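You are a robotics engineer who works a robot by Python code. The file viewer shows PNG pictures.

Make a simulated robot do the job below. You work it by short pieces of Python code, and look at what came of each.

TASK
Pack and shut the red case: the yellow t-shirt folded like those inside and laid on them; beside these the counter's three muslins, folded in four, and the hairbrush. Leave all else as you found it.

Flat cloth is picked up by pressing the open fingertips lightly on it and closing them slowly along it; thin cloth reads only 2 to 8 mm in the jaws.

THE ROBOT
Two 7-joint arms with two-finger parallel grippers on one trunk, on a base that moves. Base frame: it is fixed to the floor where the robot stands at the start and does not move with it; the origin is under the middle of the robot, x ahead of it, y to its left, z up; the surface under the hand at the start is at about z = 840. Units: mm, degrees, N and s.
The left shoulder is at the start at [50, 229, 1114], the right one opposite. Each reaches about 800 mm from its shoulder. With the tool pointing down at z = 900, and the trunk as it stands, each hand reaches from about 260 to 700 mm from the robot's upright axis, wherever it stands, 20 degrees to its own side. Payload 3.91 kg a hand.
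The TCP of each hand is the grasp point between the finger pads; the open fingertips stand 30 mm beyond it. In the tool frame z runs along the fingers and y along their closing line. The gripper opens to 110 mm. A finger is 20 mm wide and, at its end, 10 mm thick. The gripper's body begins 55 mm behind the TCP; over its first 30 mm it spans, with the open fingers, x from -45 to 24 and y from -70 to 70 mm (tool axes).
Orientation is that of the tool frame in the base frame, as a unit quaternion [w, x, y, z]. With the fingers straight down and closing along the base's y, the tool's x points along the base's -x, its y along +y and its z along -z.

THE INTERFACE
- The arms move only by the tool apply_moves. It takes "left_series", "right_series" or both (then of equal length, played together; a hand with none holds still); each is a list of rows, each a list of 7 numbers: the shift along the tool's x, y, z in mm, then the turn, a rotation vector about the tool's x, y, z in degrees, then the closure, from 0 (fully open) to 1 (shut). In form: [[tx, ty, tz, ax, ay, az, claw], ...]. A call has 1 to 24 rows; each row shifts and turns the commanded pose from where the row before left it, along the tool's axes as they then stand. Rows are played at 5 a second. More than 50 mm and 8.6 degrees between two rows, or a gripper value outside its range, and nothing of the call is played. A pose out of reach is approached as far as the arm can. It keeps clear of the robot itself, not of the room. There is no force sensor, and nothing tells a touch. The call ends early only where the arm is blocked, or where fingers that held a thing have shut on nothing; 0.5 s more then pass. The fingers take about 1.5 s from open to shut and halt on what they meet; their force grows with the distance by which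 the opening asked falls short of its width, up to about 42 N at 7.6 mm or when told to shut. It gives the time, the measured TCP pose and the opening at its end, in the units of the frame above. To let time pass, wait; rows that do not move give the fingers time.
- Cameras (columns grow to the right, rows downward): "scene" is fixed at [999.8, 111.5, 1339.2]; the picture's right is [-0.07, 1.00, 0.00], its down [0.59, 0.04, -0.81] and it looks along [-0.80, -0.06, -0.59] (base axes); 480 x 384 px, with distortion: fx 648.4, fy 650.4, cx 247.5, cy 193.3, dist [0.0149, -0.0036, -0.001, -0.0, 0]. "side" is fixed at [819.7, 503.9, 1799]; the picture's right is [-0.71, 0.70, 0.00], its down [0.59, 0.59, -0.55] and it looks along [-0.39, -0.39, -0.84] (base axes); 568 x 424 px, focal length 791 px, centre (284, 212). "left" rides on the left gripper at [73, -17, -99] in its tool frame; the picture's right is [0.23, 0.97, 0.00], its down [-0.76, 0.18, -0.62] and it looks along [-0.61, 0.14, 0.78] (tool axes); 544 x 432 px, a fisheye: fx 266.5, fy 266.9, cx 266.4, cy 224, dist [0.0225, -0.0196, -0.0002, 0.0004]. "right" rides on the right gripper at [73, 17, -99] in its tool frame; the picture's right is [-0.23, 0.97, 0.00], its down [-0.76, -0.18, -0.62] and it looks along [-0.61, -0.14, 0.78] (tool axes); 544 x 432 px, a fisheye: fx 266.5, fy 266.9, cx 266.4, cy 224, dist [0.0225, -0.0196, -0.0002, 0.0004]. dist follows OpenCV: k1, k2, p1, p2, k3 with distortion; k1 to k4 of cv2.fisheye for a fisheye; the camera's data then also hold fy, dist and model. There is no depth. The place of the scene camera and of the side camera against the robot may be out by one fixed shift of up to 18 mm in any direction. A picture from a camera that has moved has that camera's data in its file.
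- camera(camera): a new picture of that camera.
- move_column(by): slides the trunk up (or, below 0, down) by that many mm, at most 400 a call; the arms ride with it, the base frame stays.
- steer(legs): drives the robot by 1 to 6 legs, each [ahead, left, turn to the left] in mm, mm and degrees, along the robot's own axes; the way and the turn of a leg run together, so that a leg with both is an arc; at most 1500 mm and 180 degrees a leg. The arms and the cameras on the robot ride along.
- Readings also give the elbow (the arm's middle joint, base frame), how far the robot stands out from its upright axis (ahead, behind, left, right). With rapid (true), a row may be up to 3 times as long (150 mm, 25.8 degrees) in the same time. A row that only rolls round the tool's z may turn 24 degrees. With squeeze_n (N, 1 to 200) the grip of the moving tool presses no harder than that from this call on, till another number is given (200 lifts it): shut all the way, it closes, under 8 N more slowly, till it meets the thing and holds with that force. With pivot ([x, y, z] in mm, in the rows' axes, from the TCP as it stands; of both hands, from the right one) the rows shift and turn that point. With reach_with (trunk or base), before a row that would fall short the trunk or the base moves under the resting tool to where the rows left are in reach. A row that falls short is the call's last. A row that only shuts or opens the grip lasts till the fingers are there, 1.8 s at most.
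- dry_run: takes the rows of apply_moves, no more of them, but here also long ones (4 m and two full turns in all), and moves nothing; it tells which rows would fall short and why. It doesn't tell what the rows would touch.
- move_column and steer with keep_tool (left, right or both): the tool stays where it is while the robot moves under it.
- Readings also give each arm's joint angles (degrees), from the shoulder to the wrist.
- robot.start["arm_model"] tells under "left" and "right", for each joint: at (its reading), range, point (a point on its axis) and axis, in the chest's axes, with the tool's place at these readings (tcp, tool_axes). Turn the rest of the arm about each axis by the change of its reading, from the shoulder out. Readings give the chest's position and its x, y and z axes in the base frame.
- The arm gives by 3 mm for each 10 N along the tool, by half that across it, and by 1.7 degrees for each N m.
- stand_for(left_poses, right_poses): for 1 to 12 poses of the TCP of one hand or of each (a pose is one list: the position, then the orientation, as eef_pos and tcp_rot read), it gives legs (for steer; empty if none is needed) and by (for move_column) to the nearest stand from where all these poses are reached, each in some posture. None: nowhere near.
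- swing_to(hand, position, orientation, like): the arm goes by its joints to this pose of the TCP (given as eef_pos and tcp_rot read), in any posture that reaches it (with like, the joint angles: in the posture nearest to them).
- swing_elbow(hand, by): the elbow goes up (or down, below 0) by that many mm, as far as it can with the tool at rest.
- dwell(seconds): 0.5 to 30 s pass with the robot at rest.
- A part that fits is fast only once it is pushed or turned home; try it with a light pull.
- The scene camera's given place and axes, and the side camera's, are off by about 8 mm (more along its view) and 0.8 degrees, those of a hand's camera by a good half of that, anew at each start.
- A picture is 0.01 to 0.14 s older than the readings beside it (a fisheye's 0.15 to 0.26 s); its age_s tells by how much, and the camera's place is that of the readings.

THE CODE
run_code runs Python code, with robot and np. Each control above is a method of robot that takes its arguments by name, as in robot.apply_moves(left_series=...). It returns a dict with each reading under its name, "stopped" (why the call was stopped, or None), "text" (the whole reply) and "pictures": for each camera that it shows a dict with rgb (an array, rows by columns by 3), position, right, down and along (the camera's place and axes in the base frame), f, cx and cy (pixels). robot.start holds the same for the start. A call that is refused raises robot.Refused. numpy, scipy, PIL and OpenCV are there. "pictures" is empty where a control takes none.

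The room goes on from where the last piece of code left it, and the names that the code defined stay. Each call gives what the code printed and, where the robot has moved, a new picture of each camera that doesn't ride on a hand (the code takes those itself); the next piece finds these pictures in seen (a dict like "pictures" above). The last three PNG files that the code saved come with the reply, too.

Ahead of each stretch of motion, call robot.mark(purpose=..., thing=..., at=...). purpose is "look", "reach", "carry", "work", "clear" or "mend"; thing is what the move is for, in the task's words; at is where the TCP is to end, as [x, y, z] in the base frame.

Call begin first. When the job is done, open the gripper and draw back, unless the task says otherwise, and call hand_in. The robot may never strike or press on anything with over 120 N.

Request:
begin()

```text
The code runs in /workdir/runs/start0.
t: 0.0
left_eef_pos: [342.2, 235.9, 1062.4]
left_tcp_rot: [-0.001, 0.004, 1.0, 0.0]
left_opening: 110.0
left_joint angles: [123.3, 61.1, -99.2, 123.6, -65.5, 97.9, -117.6]
left_elbow: [191.0, 491.1, 1203.0]
right_eef_pos: [404.6, -105.2, 1008.7]
right_tcp_rot: [0.002, 0.002, 1.0, 0.0]
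right_opening: 110.0
right_joint angles: [97.6, 34.5, -83.1, 109.6, -80.4, 98.3, -103.7]
right_elbow: [314.2, -388.2, 1152.0]
trunk travel left (down, up): [-334.0, 169.0]
robot x, y, heading: [0.8, 0.1, -0.3]
stands out: [450.0, 300.0, 550.0, 450.0]
chest position: [0.0, -0.2, 1113.8]
chest axes: [[1.0, 0.0, 0.0], [0.0, 1.0, 0.0], [0.0, 0.0, 1.0]]
at 0 s; pictures: scene, side
```

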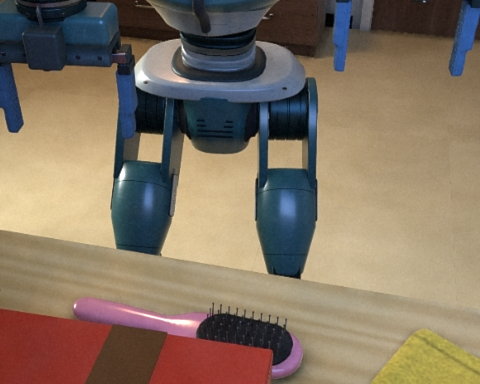

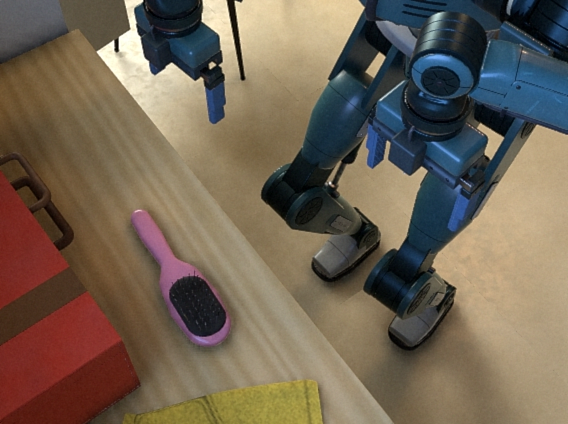

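```python
import numpy as np, cv2, json
from PIL import Image
print(robot.start.keys())
print(robot.start['arm_model'])
print(robot.start['text'])
def save(p,name,s=2):
    im=Image.fromarray(p['rgb']); im=im.resize((im.width*s,im.height*s),Image.LANCZOS); im.save(name)
P={}
for c in ['left','right']:
    r=robot.camera(camera=c)
    p=r['pictures'][c]; P[c]=p
    print({k:v for k,v in p.items() if k!='rgb'})
    save(p,c+'.png')
print(r.keys())
```

```text
dict_keys(['stopped', 'text', 't', 'left_eef_pos', 'left_tcp_rot', 'left_opening', 'left_joint angles', 'left_elbow', 'right_eef_pos', 'right_tcp_rot', 'right_opening', 'right_joint angles', 'right_elbow', 'trunk travel left (down, up)', 'robot x, y, heading', 'stands out', 'chest position', 'chest axes', 'pictures', 'arm_model'])
{'left': {'at': [123.31, 61.15, -99.24, 123.6, -65.48, 97.95, -117.61], 'range': [[-66.0, 170.0], [-23.0, 147.0], [-147.0, 147.0], [2.0, 144.0], [-164.0, 164.0], [-115.0, 115.0], [-172.0, 172.0]], 'point': [[50.0, 164.6, 0.0], [50.0, 229.0, 0.0], [87.5, 310.5, 24.6], [191.2, 491.0, 89.0], [250.3, 415.7, 110.3], [342.5, 235.9, 138.2], [342.4, 235.9, 83.2]], 'axis': [[0.0, -1.0, 0.0], [-0.5491, 0.0, 0.8357], [-0.4033, -0.8758, -0.265], [0.4244, 0.0775, -0.9021], [-0.4521, 0.8814, -0.1369], [0.8899, 0.4561, -0.0022], [0.0026, -0.0002, 1.0]], 'slides': [False, False, False, False, False, False, False], 'tcp': [342.1, 235.9, -51.8], 'tool_axes': [[-1.0, 0.0084, 0.0026], [0.0084, 1.0, 0.0002], [-0.0026, 0.0002, -1.0]]}, 'right': {'at': [97.6, 34.47, -83.13, 109.56, -80.44, 98.32, -103.66], 'range': [[-66.0, 170.0], [-23.0, 147.0], [-147.0, 147.0], [2.0, 144.0], [-164.0, 164.0], [-115.0, 115.0], [-172.0, 172.0]], 'point': [[50.0, -164.6, 0.0], [50.0, -229.0, 0.0], [126.0, -281.6, 10.1], [314.2, -388.1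, 37.7], [355.9, -301.0, 55.0], [404.0, -105.0, 84.6], [404.2, -105.0, 29.6]], 'axis': [[0.0, -1.0, 0.0], [0.1323, 0.0, -0.9912], [0.8172, -0.5659, 0.1091], [-0.1985, -0.0987, 0.9751], [0.2362, 0.9608, 0.1453], [-0.971, 0.2392, -0.0032], [0.0032, -0.0002, -1.0]], 'slides': [False, False, False, False, False, False, False], 'tcp': [404.7, -105.1, -105.4], 'tool_axes': [[-1.0, 0.0031, -0.0032], [0.0031, 1.0, -0.0002], [0.0032, -0.0002, -1.0]]}}
t: 0.0
left_eef_pos: [342.2, 235.9, 1062.4]
left_tcp_rot: [-0.001, 0.004, 1.0, 0.0]
left_opening: 110.0
left_joint angles: [123.3, 61.1, -99.2, 123.6, -65.5, 97.9, -117.6]
left_elbow: [191.0, 491.1, 1203.0]
right_eef_pos: [404.6, -105.2, 1008.7]
right_tcp_rot: [0.002, 0.002, 1.0, 0.0]
right_opening: 110.0
right_joint angles: [97.6, 34.5, -83.1, 109.6, -80.4, 98.3, -103.7]
right_elbow: [314.2, -388.2, 1152.0]
trunk travel left (down, up): [-334.0, 169.0]
robot x, y, heading: [0.8, 0.1, -0.3]
stands out: [450.0, 300.0, 550.0, 450.0]
chest position: [0.0, -0.2, 1113.8]
chest axes: [[1.0, 0.0, 0.0], [0.0, 1.0, 0.0], [0.0, 0.0, 1.0]]
{'position': array([ 269.4,  219.2, 1161.1]), 'right': array([-2.180e-01,  9.759e-01,  7.000e-04]), 'down': array([0.7657, 0.1707, 0.6202]), 'along': array([ 0.6051,  0.1357, -0.7845]), 'f': 266.5, 'cx': 266.4, 'cy': 224.0, 'fy': 266.9, 'dist': array([ 0.0225, -0.0196, -0.0002,  0.0004]), 'model': 'fisheye', 'age_s': 0.154}
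{'position': array([ 331.1,  -87.6, 1107.2]), 'right': array([ 2.313e-01,  9.729e-01, -2.000e-04]), 'down': array([ 0.7596, -0.1805,  0.6248]), 'along': array([ 0.6079, -0.1446, -0.7808]), 'f': 266.5, 'cx': 266.4, 'cy': 224.0, 'fy': 266.9, 'dist': array([ 0.0225, -0.0196, -0.0002,  0.0004]), 'model': 'fisheye', 'age_s': 0.255}
dict_keys(['stopped', 'text', 'taken', 'pictures'])
at 0 s; pictures: left.png, right.png
```

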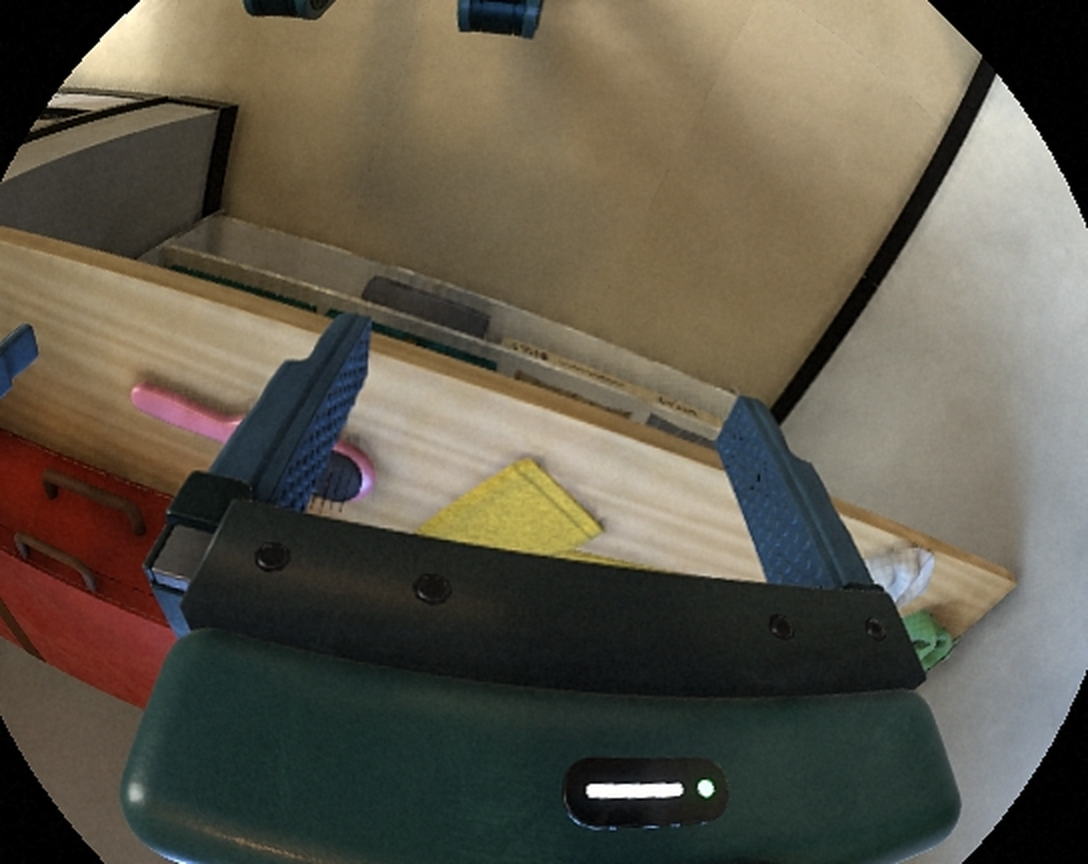

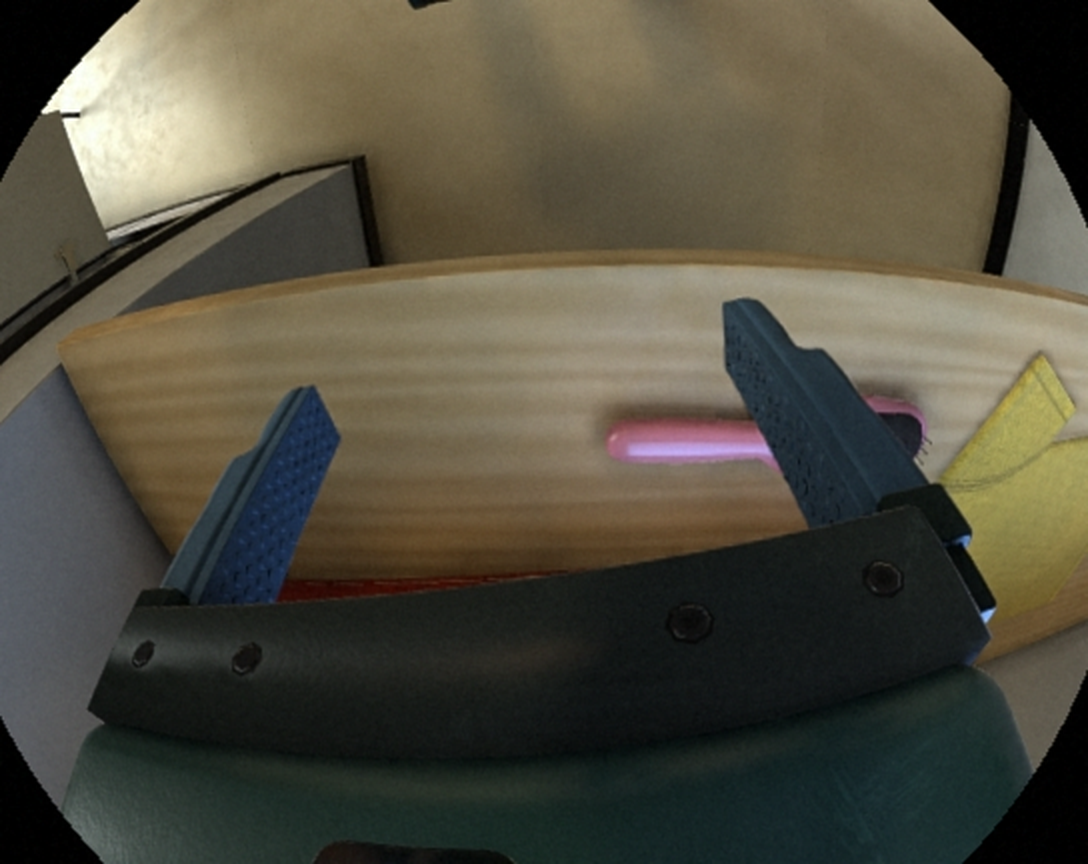

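```python
from scipy.spatial.transform import Rotation as R, Slerp
from PIL import ImageDraw
def proj(p,X):
    X=np.asarray(X,float); sh=X.shape[:-1]; X=X.reshape(-1,3)
    d=X-np.array(p['position'])
    x=d@np.array(p['right']); y=d@np.array(p['down']); z=d@np.array(p['along'])
    fx=p['f']; fy=p.get('fy',fx) or fx
    dist=p.get('dist',None)
    if p.get('model',None)=='fisheye':
        r=np.hypot(x,y)+1e-9; th=np.arctan2(r,z); k=dist
        td=th*(1+k[0]*th**2+k[1]*th**4+k[2]*th**6+k[3]*th**8)
        u=fx*td*x/r+p['cx']; v=fy*td*y/r+p['cy']
        bad=th>1.3
    else:
        bad=z<=1; z=np.where(bad,1,z)
        a=x/z;b=y/z
        if dist is not None and len(dist)>=5:
            k1,k2,p1,p2,k3=dist; r2=a*a+b*b
            bad|=r2>1
            s=1+k1*r2+k2*r2**2+k3*r2**3
            a,b=a*s+2*p1*a*b+p2*(r2+2*a*a), b*s+p1*(r2+2*b*b)+2*p2*a*b
        u=fx*a+p['cx']; v=fy*b+p['cy']
    u=np.where(bad,-1000,u); v=np.where(bad,-1000,v)
    return np.stack([u,v],-1).reshape(sh+(2,))
def ray(p,u,v):
    fx=p['f']; fy=p.get('fy',fx) or fx
    a=(u-p['cx'])/fx; b=(v-p['cy'])/fy
    dist=p.get('dist',None)
    if p.get('model',None)=='fisheye':
        td=np.hypot(a,b)+1e-12; th=td; k=dist
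        for i in range(20):
            th=td/(1+k[0]*th**2+k[1]*th**4+k[2]*th**6+k[3]*th**8)
        d=np.array([np.sin(th)*a/td,np.sin(th)*b/td,np.cos(th)])
    else:
        if dist is not None and len(dist)>=5:
            q=cv2.undistortPoints(np.array([[[a,b]]],float),np.eye(3),np.array(dist,float))[0,0]; a,b=q
        d=np.array([a,b,1.]); d/=np.linalg.norm(d)
    return d[0]*np.array(p['right'])+d[1]*np.array(p['down'])+d[2]*np.array(p['along'])
def hit(p,u,v,z=840,s=1):
    if s!=1: u=(u+.5)/s-.5; v=(v+.5)/s-.5
    d=ray(p,u,v); o=np.array(p['position']); return o+d*(z-o[2])/d[2]
def tri(obs):
    A=np.zeros((3,3));b=np.zeros(3);L=[]
    for o in obs:
        p,u,v=o[:3]; s=o[3] if len(o)>3 else 1
        u=(u+.5)/s-.5; v=(v+.5)/s-.5
        d=ray(p,u,v); M=np.eye(3)-np.outer(d,d); A+=M; b+=M@np.array(p['position']); L.append((M,np.array(p['position'])))
    X=np.linalg.solve(A,b)
    return X.round(1),[round(float(np.linalg.norm(M@(X-o))),1) for M,o in L]
def ortho(p,xr,yr,z=840,sc=1.0,name=None,grid=100,mark=None):
    # up = +x , left = +y
    W=int((yr[1]-yr[0])*sc);H=int((xr[1]-xr[0])*sc)
    ys=yr[1]-(np.arange(W))/sc; xs=xr[1]-(np.arange(H))/sc
    Y,X=np.meshgrid(ys,xs)
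    uv=proj(p,np.stack([X,Y,np.full_like(X,z)],-1)).astype(np.float32)
    im=cv2.remap(p['rgb'],uv[...,0],uv[...,1],cv2.INTER_CUBIC)
    im=Image.fromarray(im); d=ImageDraw.Draw(im,'RGBA')
    if grid:
        for x in range(int(np.ceil(xr[0]/grid))*grid,int(xr[1])+1,grid):
            v=(xr[1]-x)*sc; d.line([(0,v),(W,v)],fill=(0,255,255,70)); d.text((2,v+1),str(x),fill=(0,255,255,255))
        for y in range(int(np.ceil(yr[0]/grid))*grid,int(yr[1])+1,grid):
            u=(yr[1]-y)*sc; d.line([(u,0),(u,H)],fill=(0,255,255,70)); d.text((u+2,2),str(y),fill=(0,255,255,255))
    if name: im.save(name)
    return im
S0=robot.start['pictures']
for k in S0: print(k,{a:b for a,b in S0[k].items() if a!='rgb'})
ims=[ortho(p,(200,1100),(-700,1200),sc=0.45) for p in [S0['scene'],S0['side'],P['left'],P['right']]]
w,h=ims[0].size
M=Image.new('RGB',(2*w,2*h))
for i,im in enumerate(ims): M.paste(im,((i%2)*w,(i//2)*h))
M.save('m.png')
save(S0['scene'],'a.png'); save(S0['side'],'b.png')
```

```text
scene {'position': array([ 999.8,  111.5, 1339.2]), 'right': array([-0.0722,  0.9974,  0.    ]), 'down': array([ 0.5911,  0.0428, -0.8055]), 'along': array([-0.8034, -0.0582, -0.5926]), 'f': 648.4, 'cx': 247.5, 'cy': 193.3, 'fy': 650.4, 'dist': array([ 0.0149, -0.0036, -0.001 , -0.    ,  0.    ]), 'model': 'radial', 'age_s': 0.116}
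right {'position': array([ 331.1,  -87.6, 1107.2]), 'right': array([ 2.313e-01,  9.729e-01, -2.000e-04]), 'down': array([ 0.7596, -0.1805,  0.6248]), 'along': array([ 0.6079, -0.1446, -0.7808]), 'f': 266.5, 'cx': 266.4, 'cy': 224.0, 'fy': 266.9, 'dist': array([ 0.0225, -0.0196, -0.0002,  0.0004]), 'model': 'fisheye', 'age_s': 0.255}
left {'position': array([ 269.4,  219.2, 1161.1]), 'right': array([-2.180e-01,  9.759e-01,  7.000e-04]), 'down': array([0.7657, 0.1707, 0.6202]), 'along': array([ 0.6051,  0.1357, -0.7845]), 'f': 266.5, 'cx': 266.4, 'cy': 224.0, 'fy': 266.9, 'dist': array([ 0.0225, -0.0196, -0.0002,  0.0004]), 'model': 'fisheye', 'age_s': 0.154}
side {'position': array([ 819.7,  503.9, 1799. ]), 'right': array([-0.7099,  0.7043,  0.    ]), 'down': array([ 0.5898,  0.5945, -0.5466]), 'along': array([-0.385 , -0.388 , -0.8374]), 'f': 791.2, 'cx': 284.0, 'cy': 212.0, 'age_s': 0.123}
at 0 s; pictures: m.png, a.png, b.png
```

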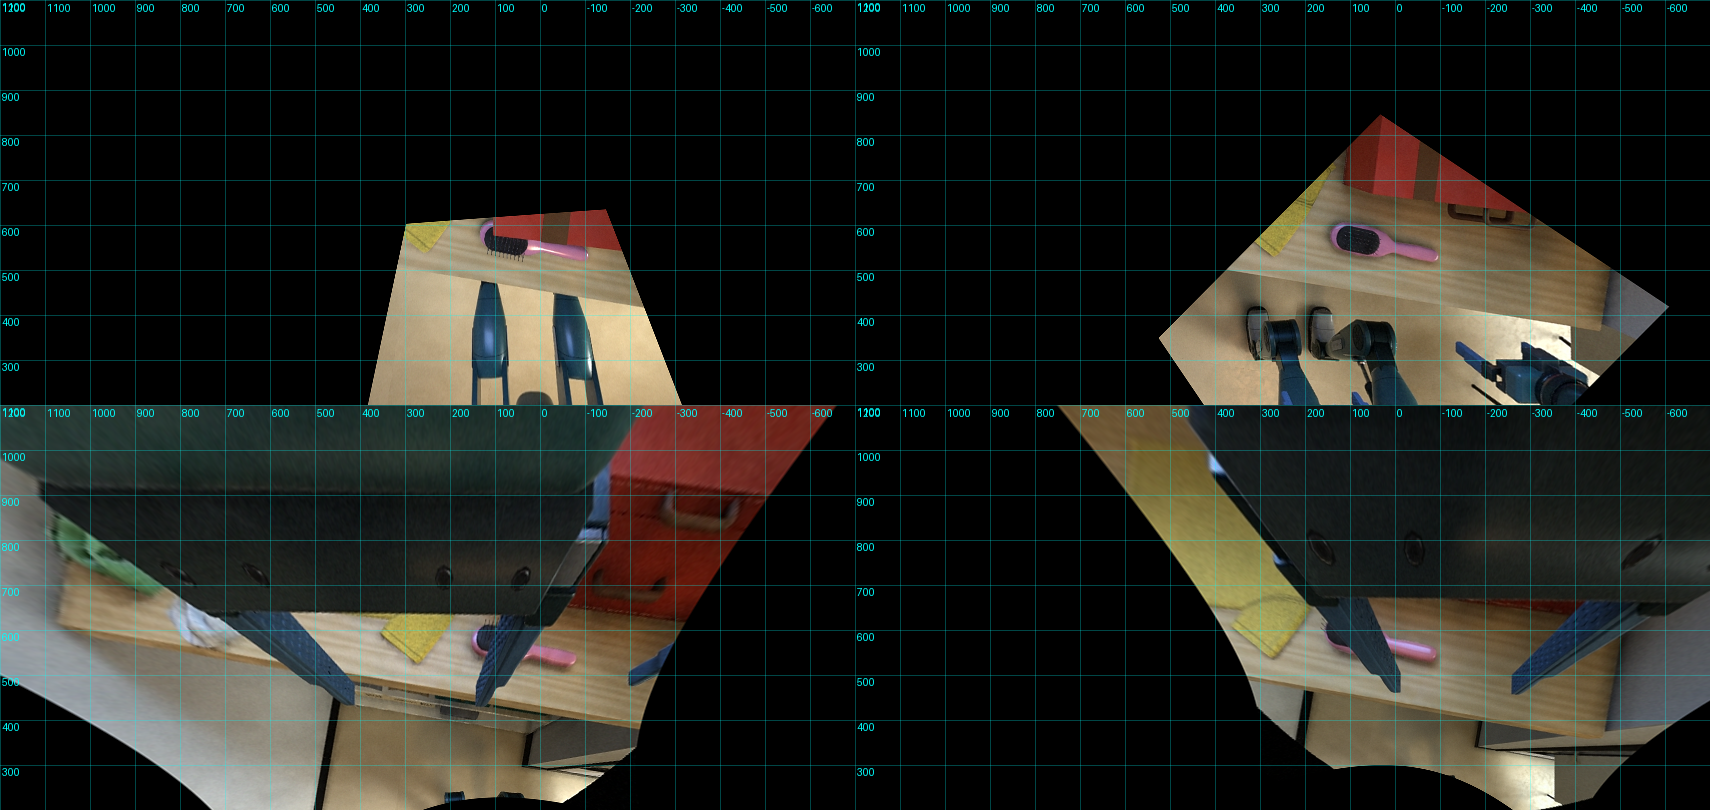

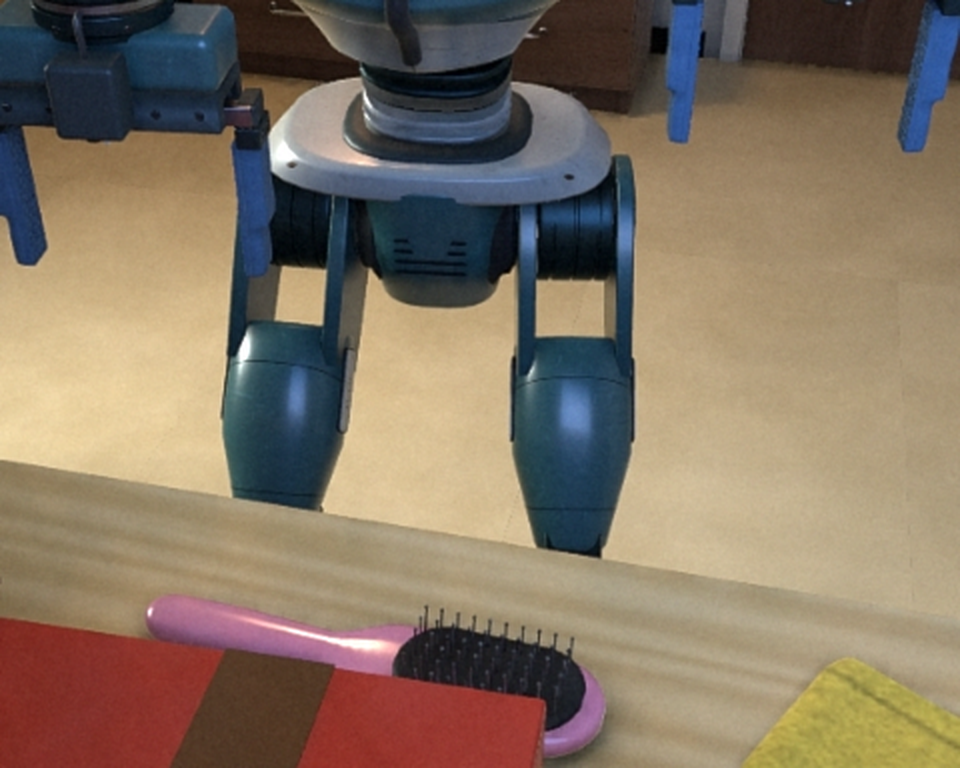

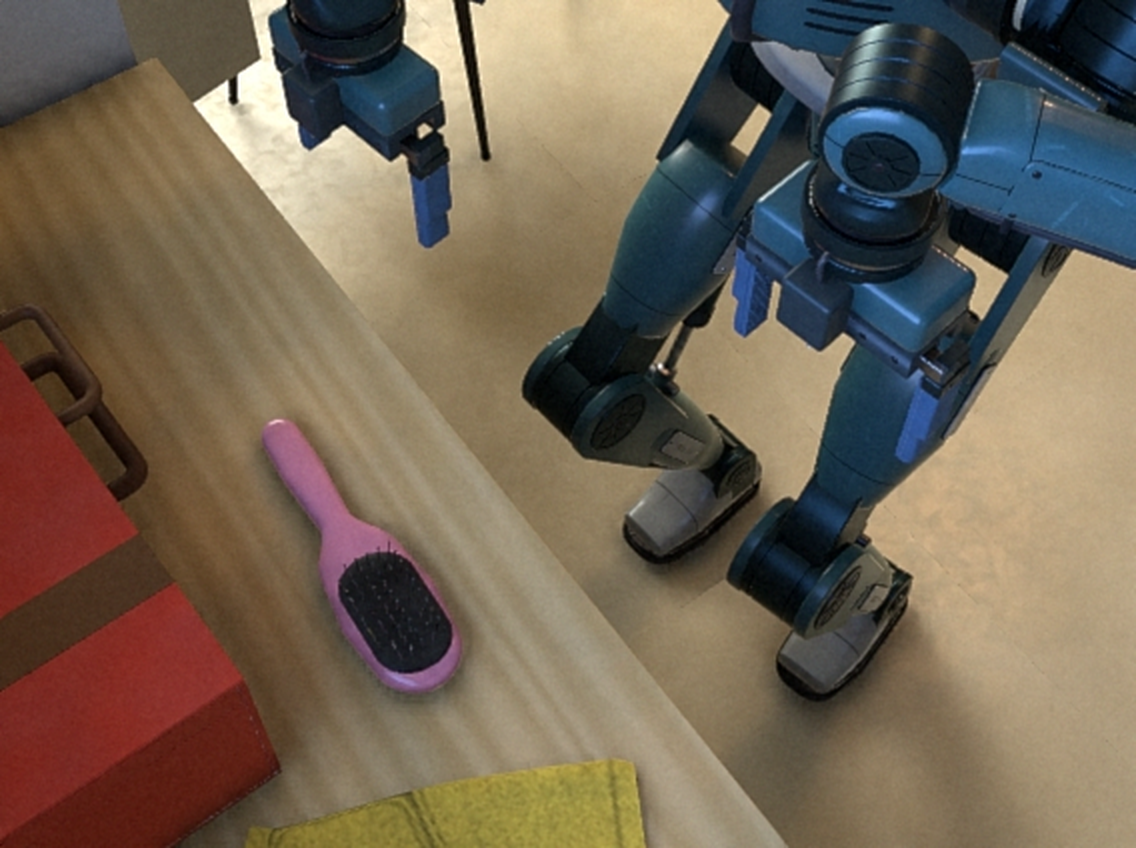

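```python
ST=dict(robot.start)
def q2R(q): return R.from_quat([q[1],q[2],q[3],q[0]])
def R2q(r):
    q=r.as_quat(); return [q[3],q[0],q[1],q[2]]
R0=R.from_matrix(np.diag([-1.,1,-1]))
def ori(yaw=0,tilt=0,roll=0,side=0):
    # tilt>0: fingers point ahead; side>0: fingers point to the left; roll about the fingers (ccw from above)
    return R.from_euler('z',yaw,degrees=True)*R.from_euler('x',side,degrees=True)*R.from_euler('y',-tilt,degrees=True)*R.from_euler('z',roll,degrees=True)*R0
CL={'left':0.,'right':0.}
def cur(h): return np.array(ST[h+'_eef_pos'],float), q2R(ST[h+'_tcp_rot'])
def upd(r,show=True):
    for k,v in r.items():
        if k not in('pictures',): ST[k]=v
    if show:
        print('t',r.get('t'),'stop',r.get('stopped'),'| L',r.get('left_eef_pos'),r.get('left_opening'),'| R',r.get('right_eef_pos'),r.get('right_opening'),'| base',r.get('robot x, y, heading'),'chest',r.get('chest position'))
    return r
def rows_from(p0,r0,poses):
    rows=[]
    for p,r,c in poses:
        d=r0.inv().apply(np.array(p)-p0); a=(r0.inv()*r).as_rotvec(degrees=True)
        rows.append([float(x) for x in (*d,*a,c)]); p0=np.array(p,float); r0=r
    return rows
def nseg(p0,r0,p1,r1,step,ast):
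    return max(1,int(np.ceil(np.linalg.norm(np.array(p1)-p0)/step-1e-6)),int(np.ceil(np.degrees((r0.inv()*r1).magnitude())/ast-1e-6)))
def plan(wl=None,wr=None,step=45,ast=8):
    # waypoints: (pos or None, Rot or None, claw or None [,step])
    W={'left':wl,'right':wr}; hs=[h for h in W if W[h]]
    n=len(W[hs[0]]); assert all(len(W[h])==n for h in hs)
    s={h:(*cur(h),CL[h]) for h in hs}; out={h:[] for h in hs}
    for i in range(n):
        tg={};k=1
        for h in hs:
            w=W[h][i]; p0,r0,c0=s[h]
            p1=p0 if w[0] is None else np.array(w[0],float); r1=r0 if w[1] is None else w[1]; c1=c0 if w[2] is None else w[2]
            tg[h]=(p1,r1,c1); 
            stp=w[3] if len(w)>3 else step
            k=max(k,-stp if stp<0 else 1,nseg(p0,r0,p1,r1,stp if stp>0 else 49,ast))
        for h in hs:
            p0,r0,c0=s[h];p1,r1,c1=tg[h]; rv=(r0.inv()*r1).as_rotvec()
            for j in range(1,k+1):
                f=j/k; out[h].append((p0+(p1-p0)*f, r0*R.from_rotvec(rv*f), float(np.clip(c0+(c1-c0)*f,0,1))))
            s[h]=tg[h]
    return out
def dry(wl=None,wr=None,**k):
    o=plan(wl,wr,**k); a={h+'_series':rows_from(*cur(h),o[h]) for h in o}
    n=len(list(a.values())[0])
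    if n>24:
        idx=np.unique(np.round(np.linspace(0,n-1,24)).astype(int))
        a={h+'_series':rows_from(*cur(h),[o[h][i] for i in idx]) for h in o}
    r=robot.dry_run(**a); print(n,'rows:',r['text']); return r
def play(o,**kw):
    hs=list(o); rows={h:rows_from(*cur(h),o[h]) for h in hs}; n=len(rows[hs[0]])
    nc=int(np.ceil(n/24)); per=int(np.ceil(n/nc))
    for i in range(0,n,per):
        r=robot.apply_moves(**{h+'_series':rows[h][i:i+per] for h in hs},**kw)
        for h in hs: CL[h]=rows[h][min(i+per,n)-1][6]
        upd(r,show=(i+per>=n or bool(r['stopped'])))
        if r['stopped']: print(r['text']); break
    for h in hs:
        e=cur(h)[0]-o[h][-1][0]; ea=np.degrees((cur(h)[1].inv()*o[h][-1][1]).magnitude())
        print(' ',h,'err',e.round(1),round(ea,1),'joints',ST[h+'_joint angles'],'elbow',ST[h+'_elbow'])
    return r
def go(wl=None,wr=None,step=45,ast=8,**kw): return play(plan(wl,wr,step,ast),**kw)
PH=[]
def cam(c,name=None,s=2,rot=False):
    p=robot.camera(camera=c)['pictures'][c]; PH.append(p); 
    if name: save(p,name,s)
    print('pic',len(PH)-1,c,np.round(p['position'],0))
    return p
wl=[([430,380,1290],ori(15,25),0)]
wr=[([430,-170,1230],ori(0,25),0)]
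dry(wl,wr)
```

```text
7 rows: every row is in reach
at 0 s; pictures: scene, side
```

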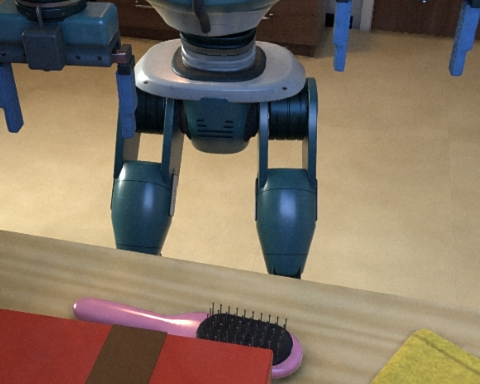

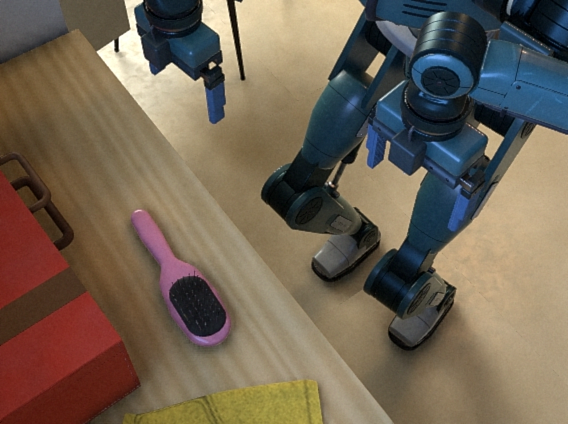

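```python
robot.mark(purpose='look',thing='red case, yellow t-shirt and muslins',at=[460,400,1290])
wl=[([460,400,1290],ori(12,28),0)]
wr=[([440,-170,1200],ori(3,30),0)]
go(wl,wr)
pl=cam('left','a.png'); pr=cam('right','b.png')
ims=[ortho(p,(300,1300),(-700,1200),sc=0.7) for p in [pl,pr]]
w,h=ims[0].size
M=Image.new('RGB',(w,2*h))
for i,im in enumerate(ims): M.paste(im,(0,i*h))
M.save('m.png')
```

```text
t 2.0 stop None | L [459.7, 400.7, 1290.0] 110.0 | R [440.7, -170.0, 1200.0] 110.0 | base [0.8, 0.1, -0.3] chest [0.2, 0.1, 1114.9]
  left err [-0.3  0.7  0. ] 0.2 joints [138.6, 56.8, -92.8, 79.2, -86.6, 109.1, -147.7] elbow [174.1, 478.0, 1253.8]
  right err [0.7 0.  0. ] 0.2 joints [118.9, 44.0, -75.9, 108.1, -85.8, 101.5, -118.2] elbow [255.1, -430.0, 1233.1]
pic 0 left [ 356.  361. 1343.]
pic 1 right [ 327. -159. 1249.]
at 2 s; pictures: scene, side, a.png, b.png, m.png
```

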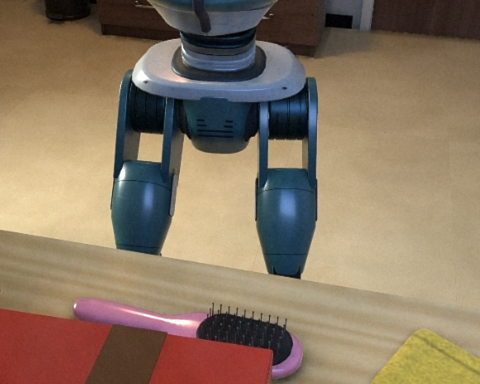

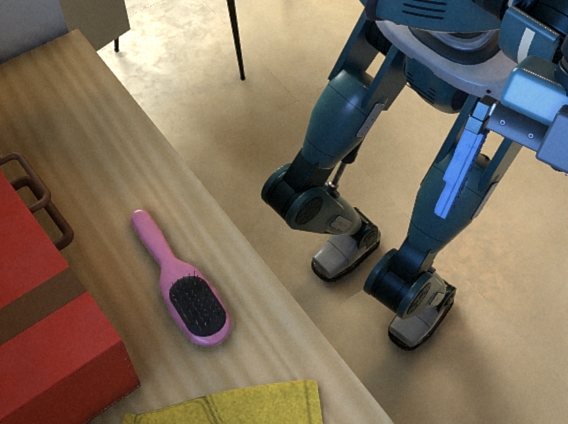

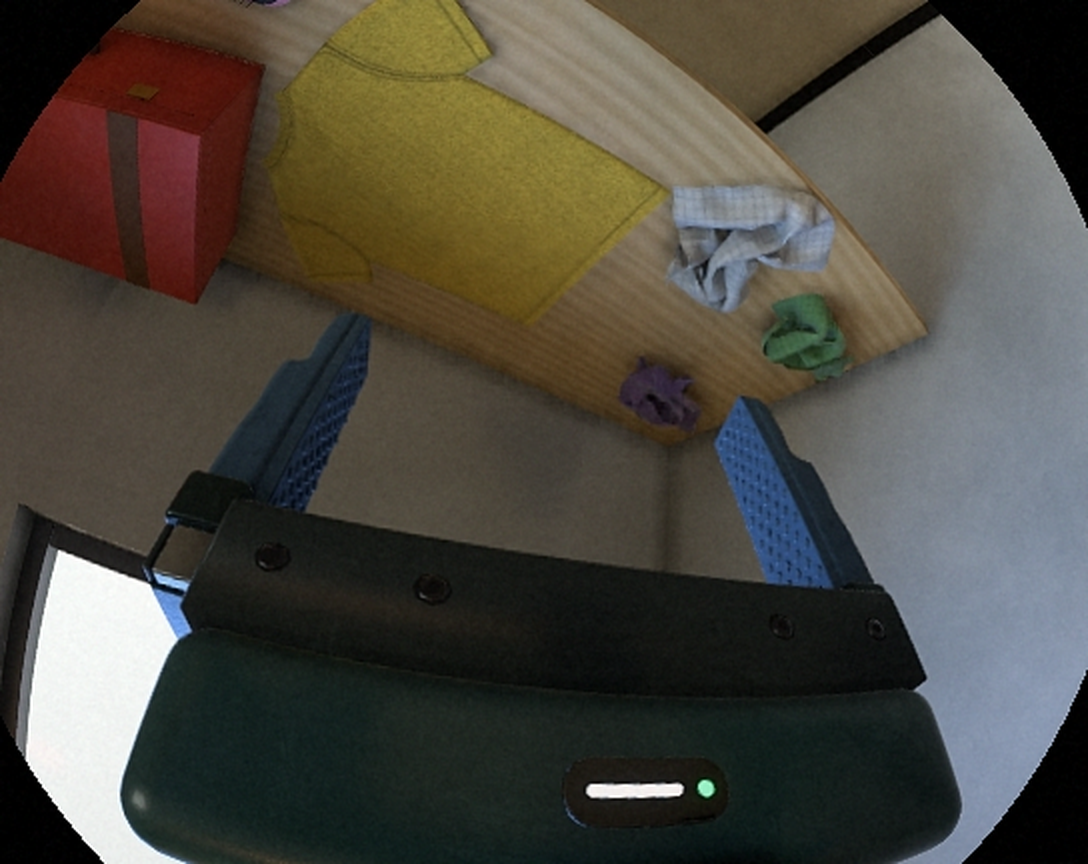

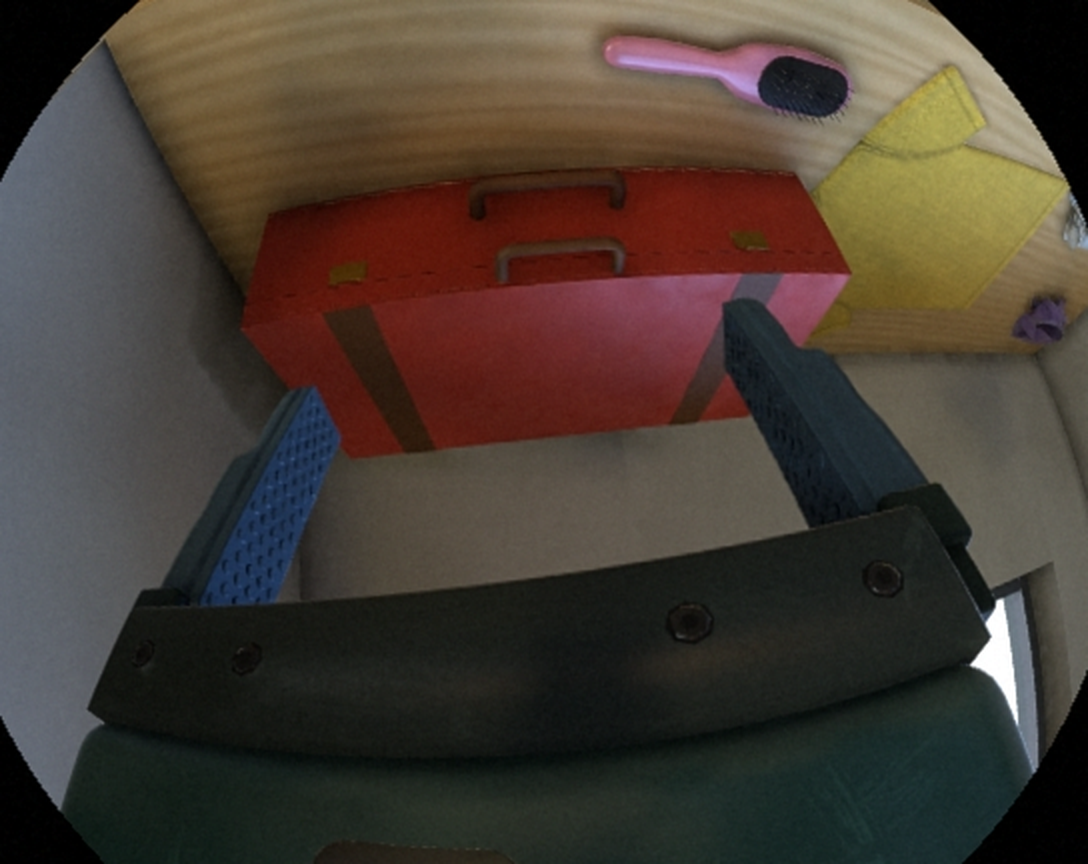

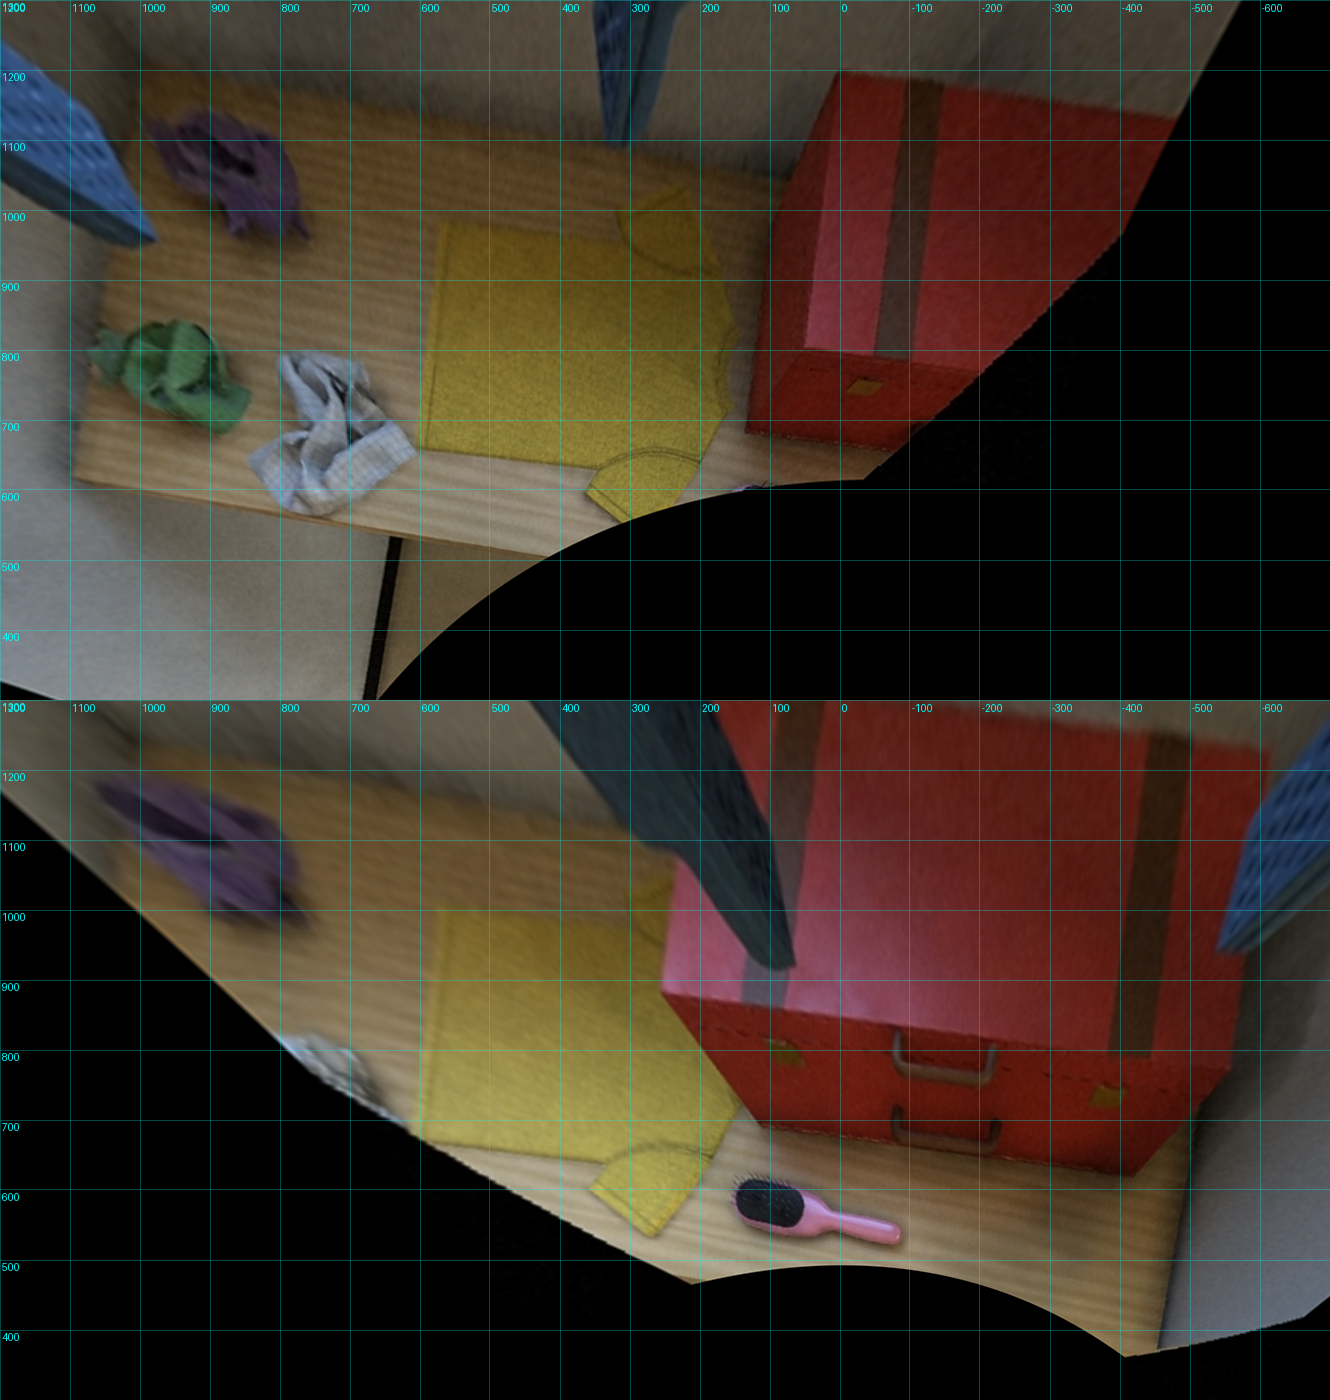

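```python
def crop(p,box,s=4,name=None,gam=1.0,step=20,pts=None):
    x0,y0,x1,y1=box
    a=p['rgb'].astype(float)/255; a=(a**gam*255).astype(np.uint8)
    im=Image.fromarray(a).crop(box).resize(((x1-x0)*s,(y1-y0)*s),Image.BICUBIC); d=ImageDraw.Draw(im,'RGBA')
    for x in range((x0//step+1)*step,x1,step):
        u=(x-x0+.5)*s; d.line([(u,0),(u,8)],fill=(0,255,255,255)); d.text((u+2,8),str(x),fill=(0,255,255,255))
        for y in range((y0//step+1)*step,y1,step):
            v=(y-y0+.5)*s; d.ellipse([u-1,v-1,u+1,v+1],fill=(0,255,255,200))
    for y in range((y0//step+1)*step,y1,step):
        v=(y-y0+.5)*s; d.line([(0,v),(8,v)],fill=(0,255,255,255)); d.text((10,v-5),str(y),fill=(0,255,255,255))
    if pts is not None:
        for q in proj(p,np.array(pts,float)):
            u=(q[0]-x0+.5)*s; v=(q[1]-y0+.5)*s; d.line([(u-5,v),(u+5,v)],fill=(255,255,255,255)); d.line([(u,v-5),(u,v+5)],fill=(255,255,255,255))
    if name: im.save(name)
    return im
crop(PH[1],(100,0,544,240),3,'a.png',0.7)
crop(PH[0],(0,0,480,240),3,'b.png',0.7)
crop(P['left'],(0,170,330,370),4,'c.png',0.7)
S1=dict(seen)
```

```text
at 2 s; pictures: a.png, b.png, c.png
```

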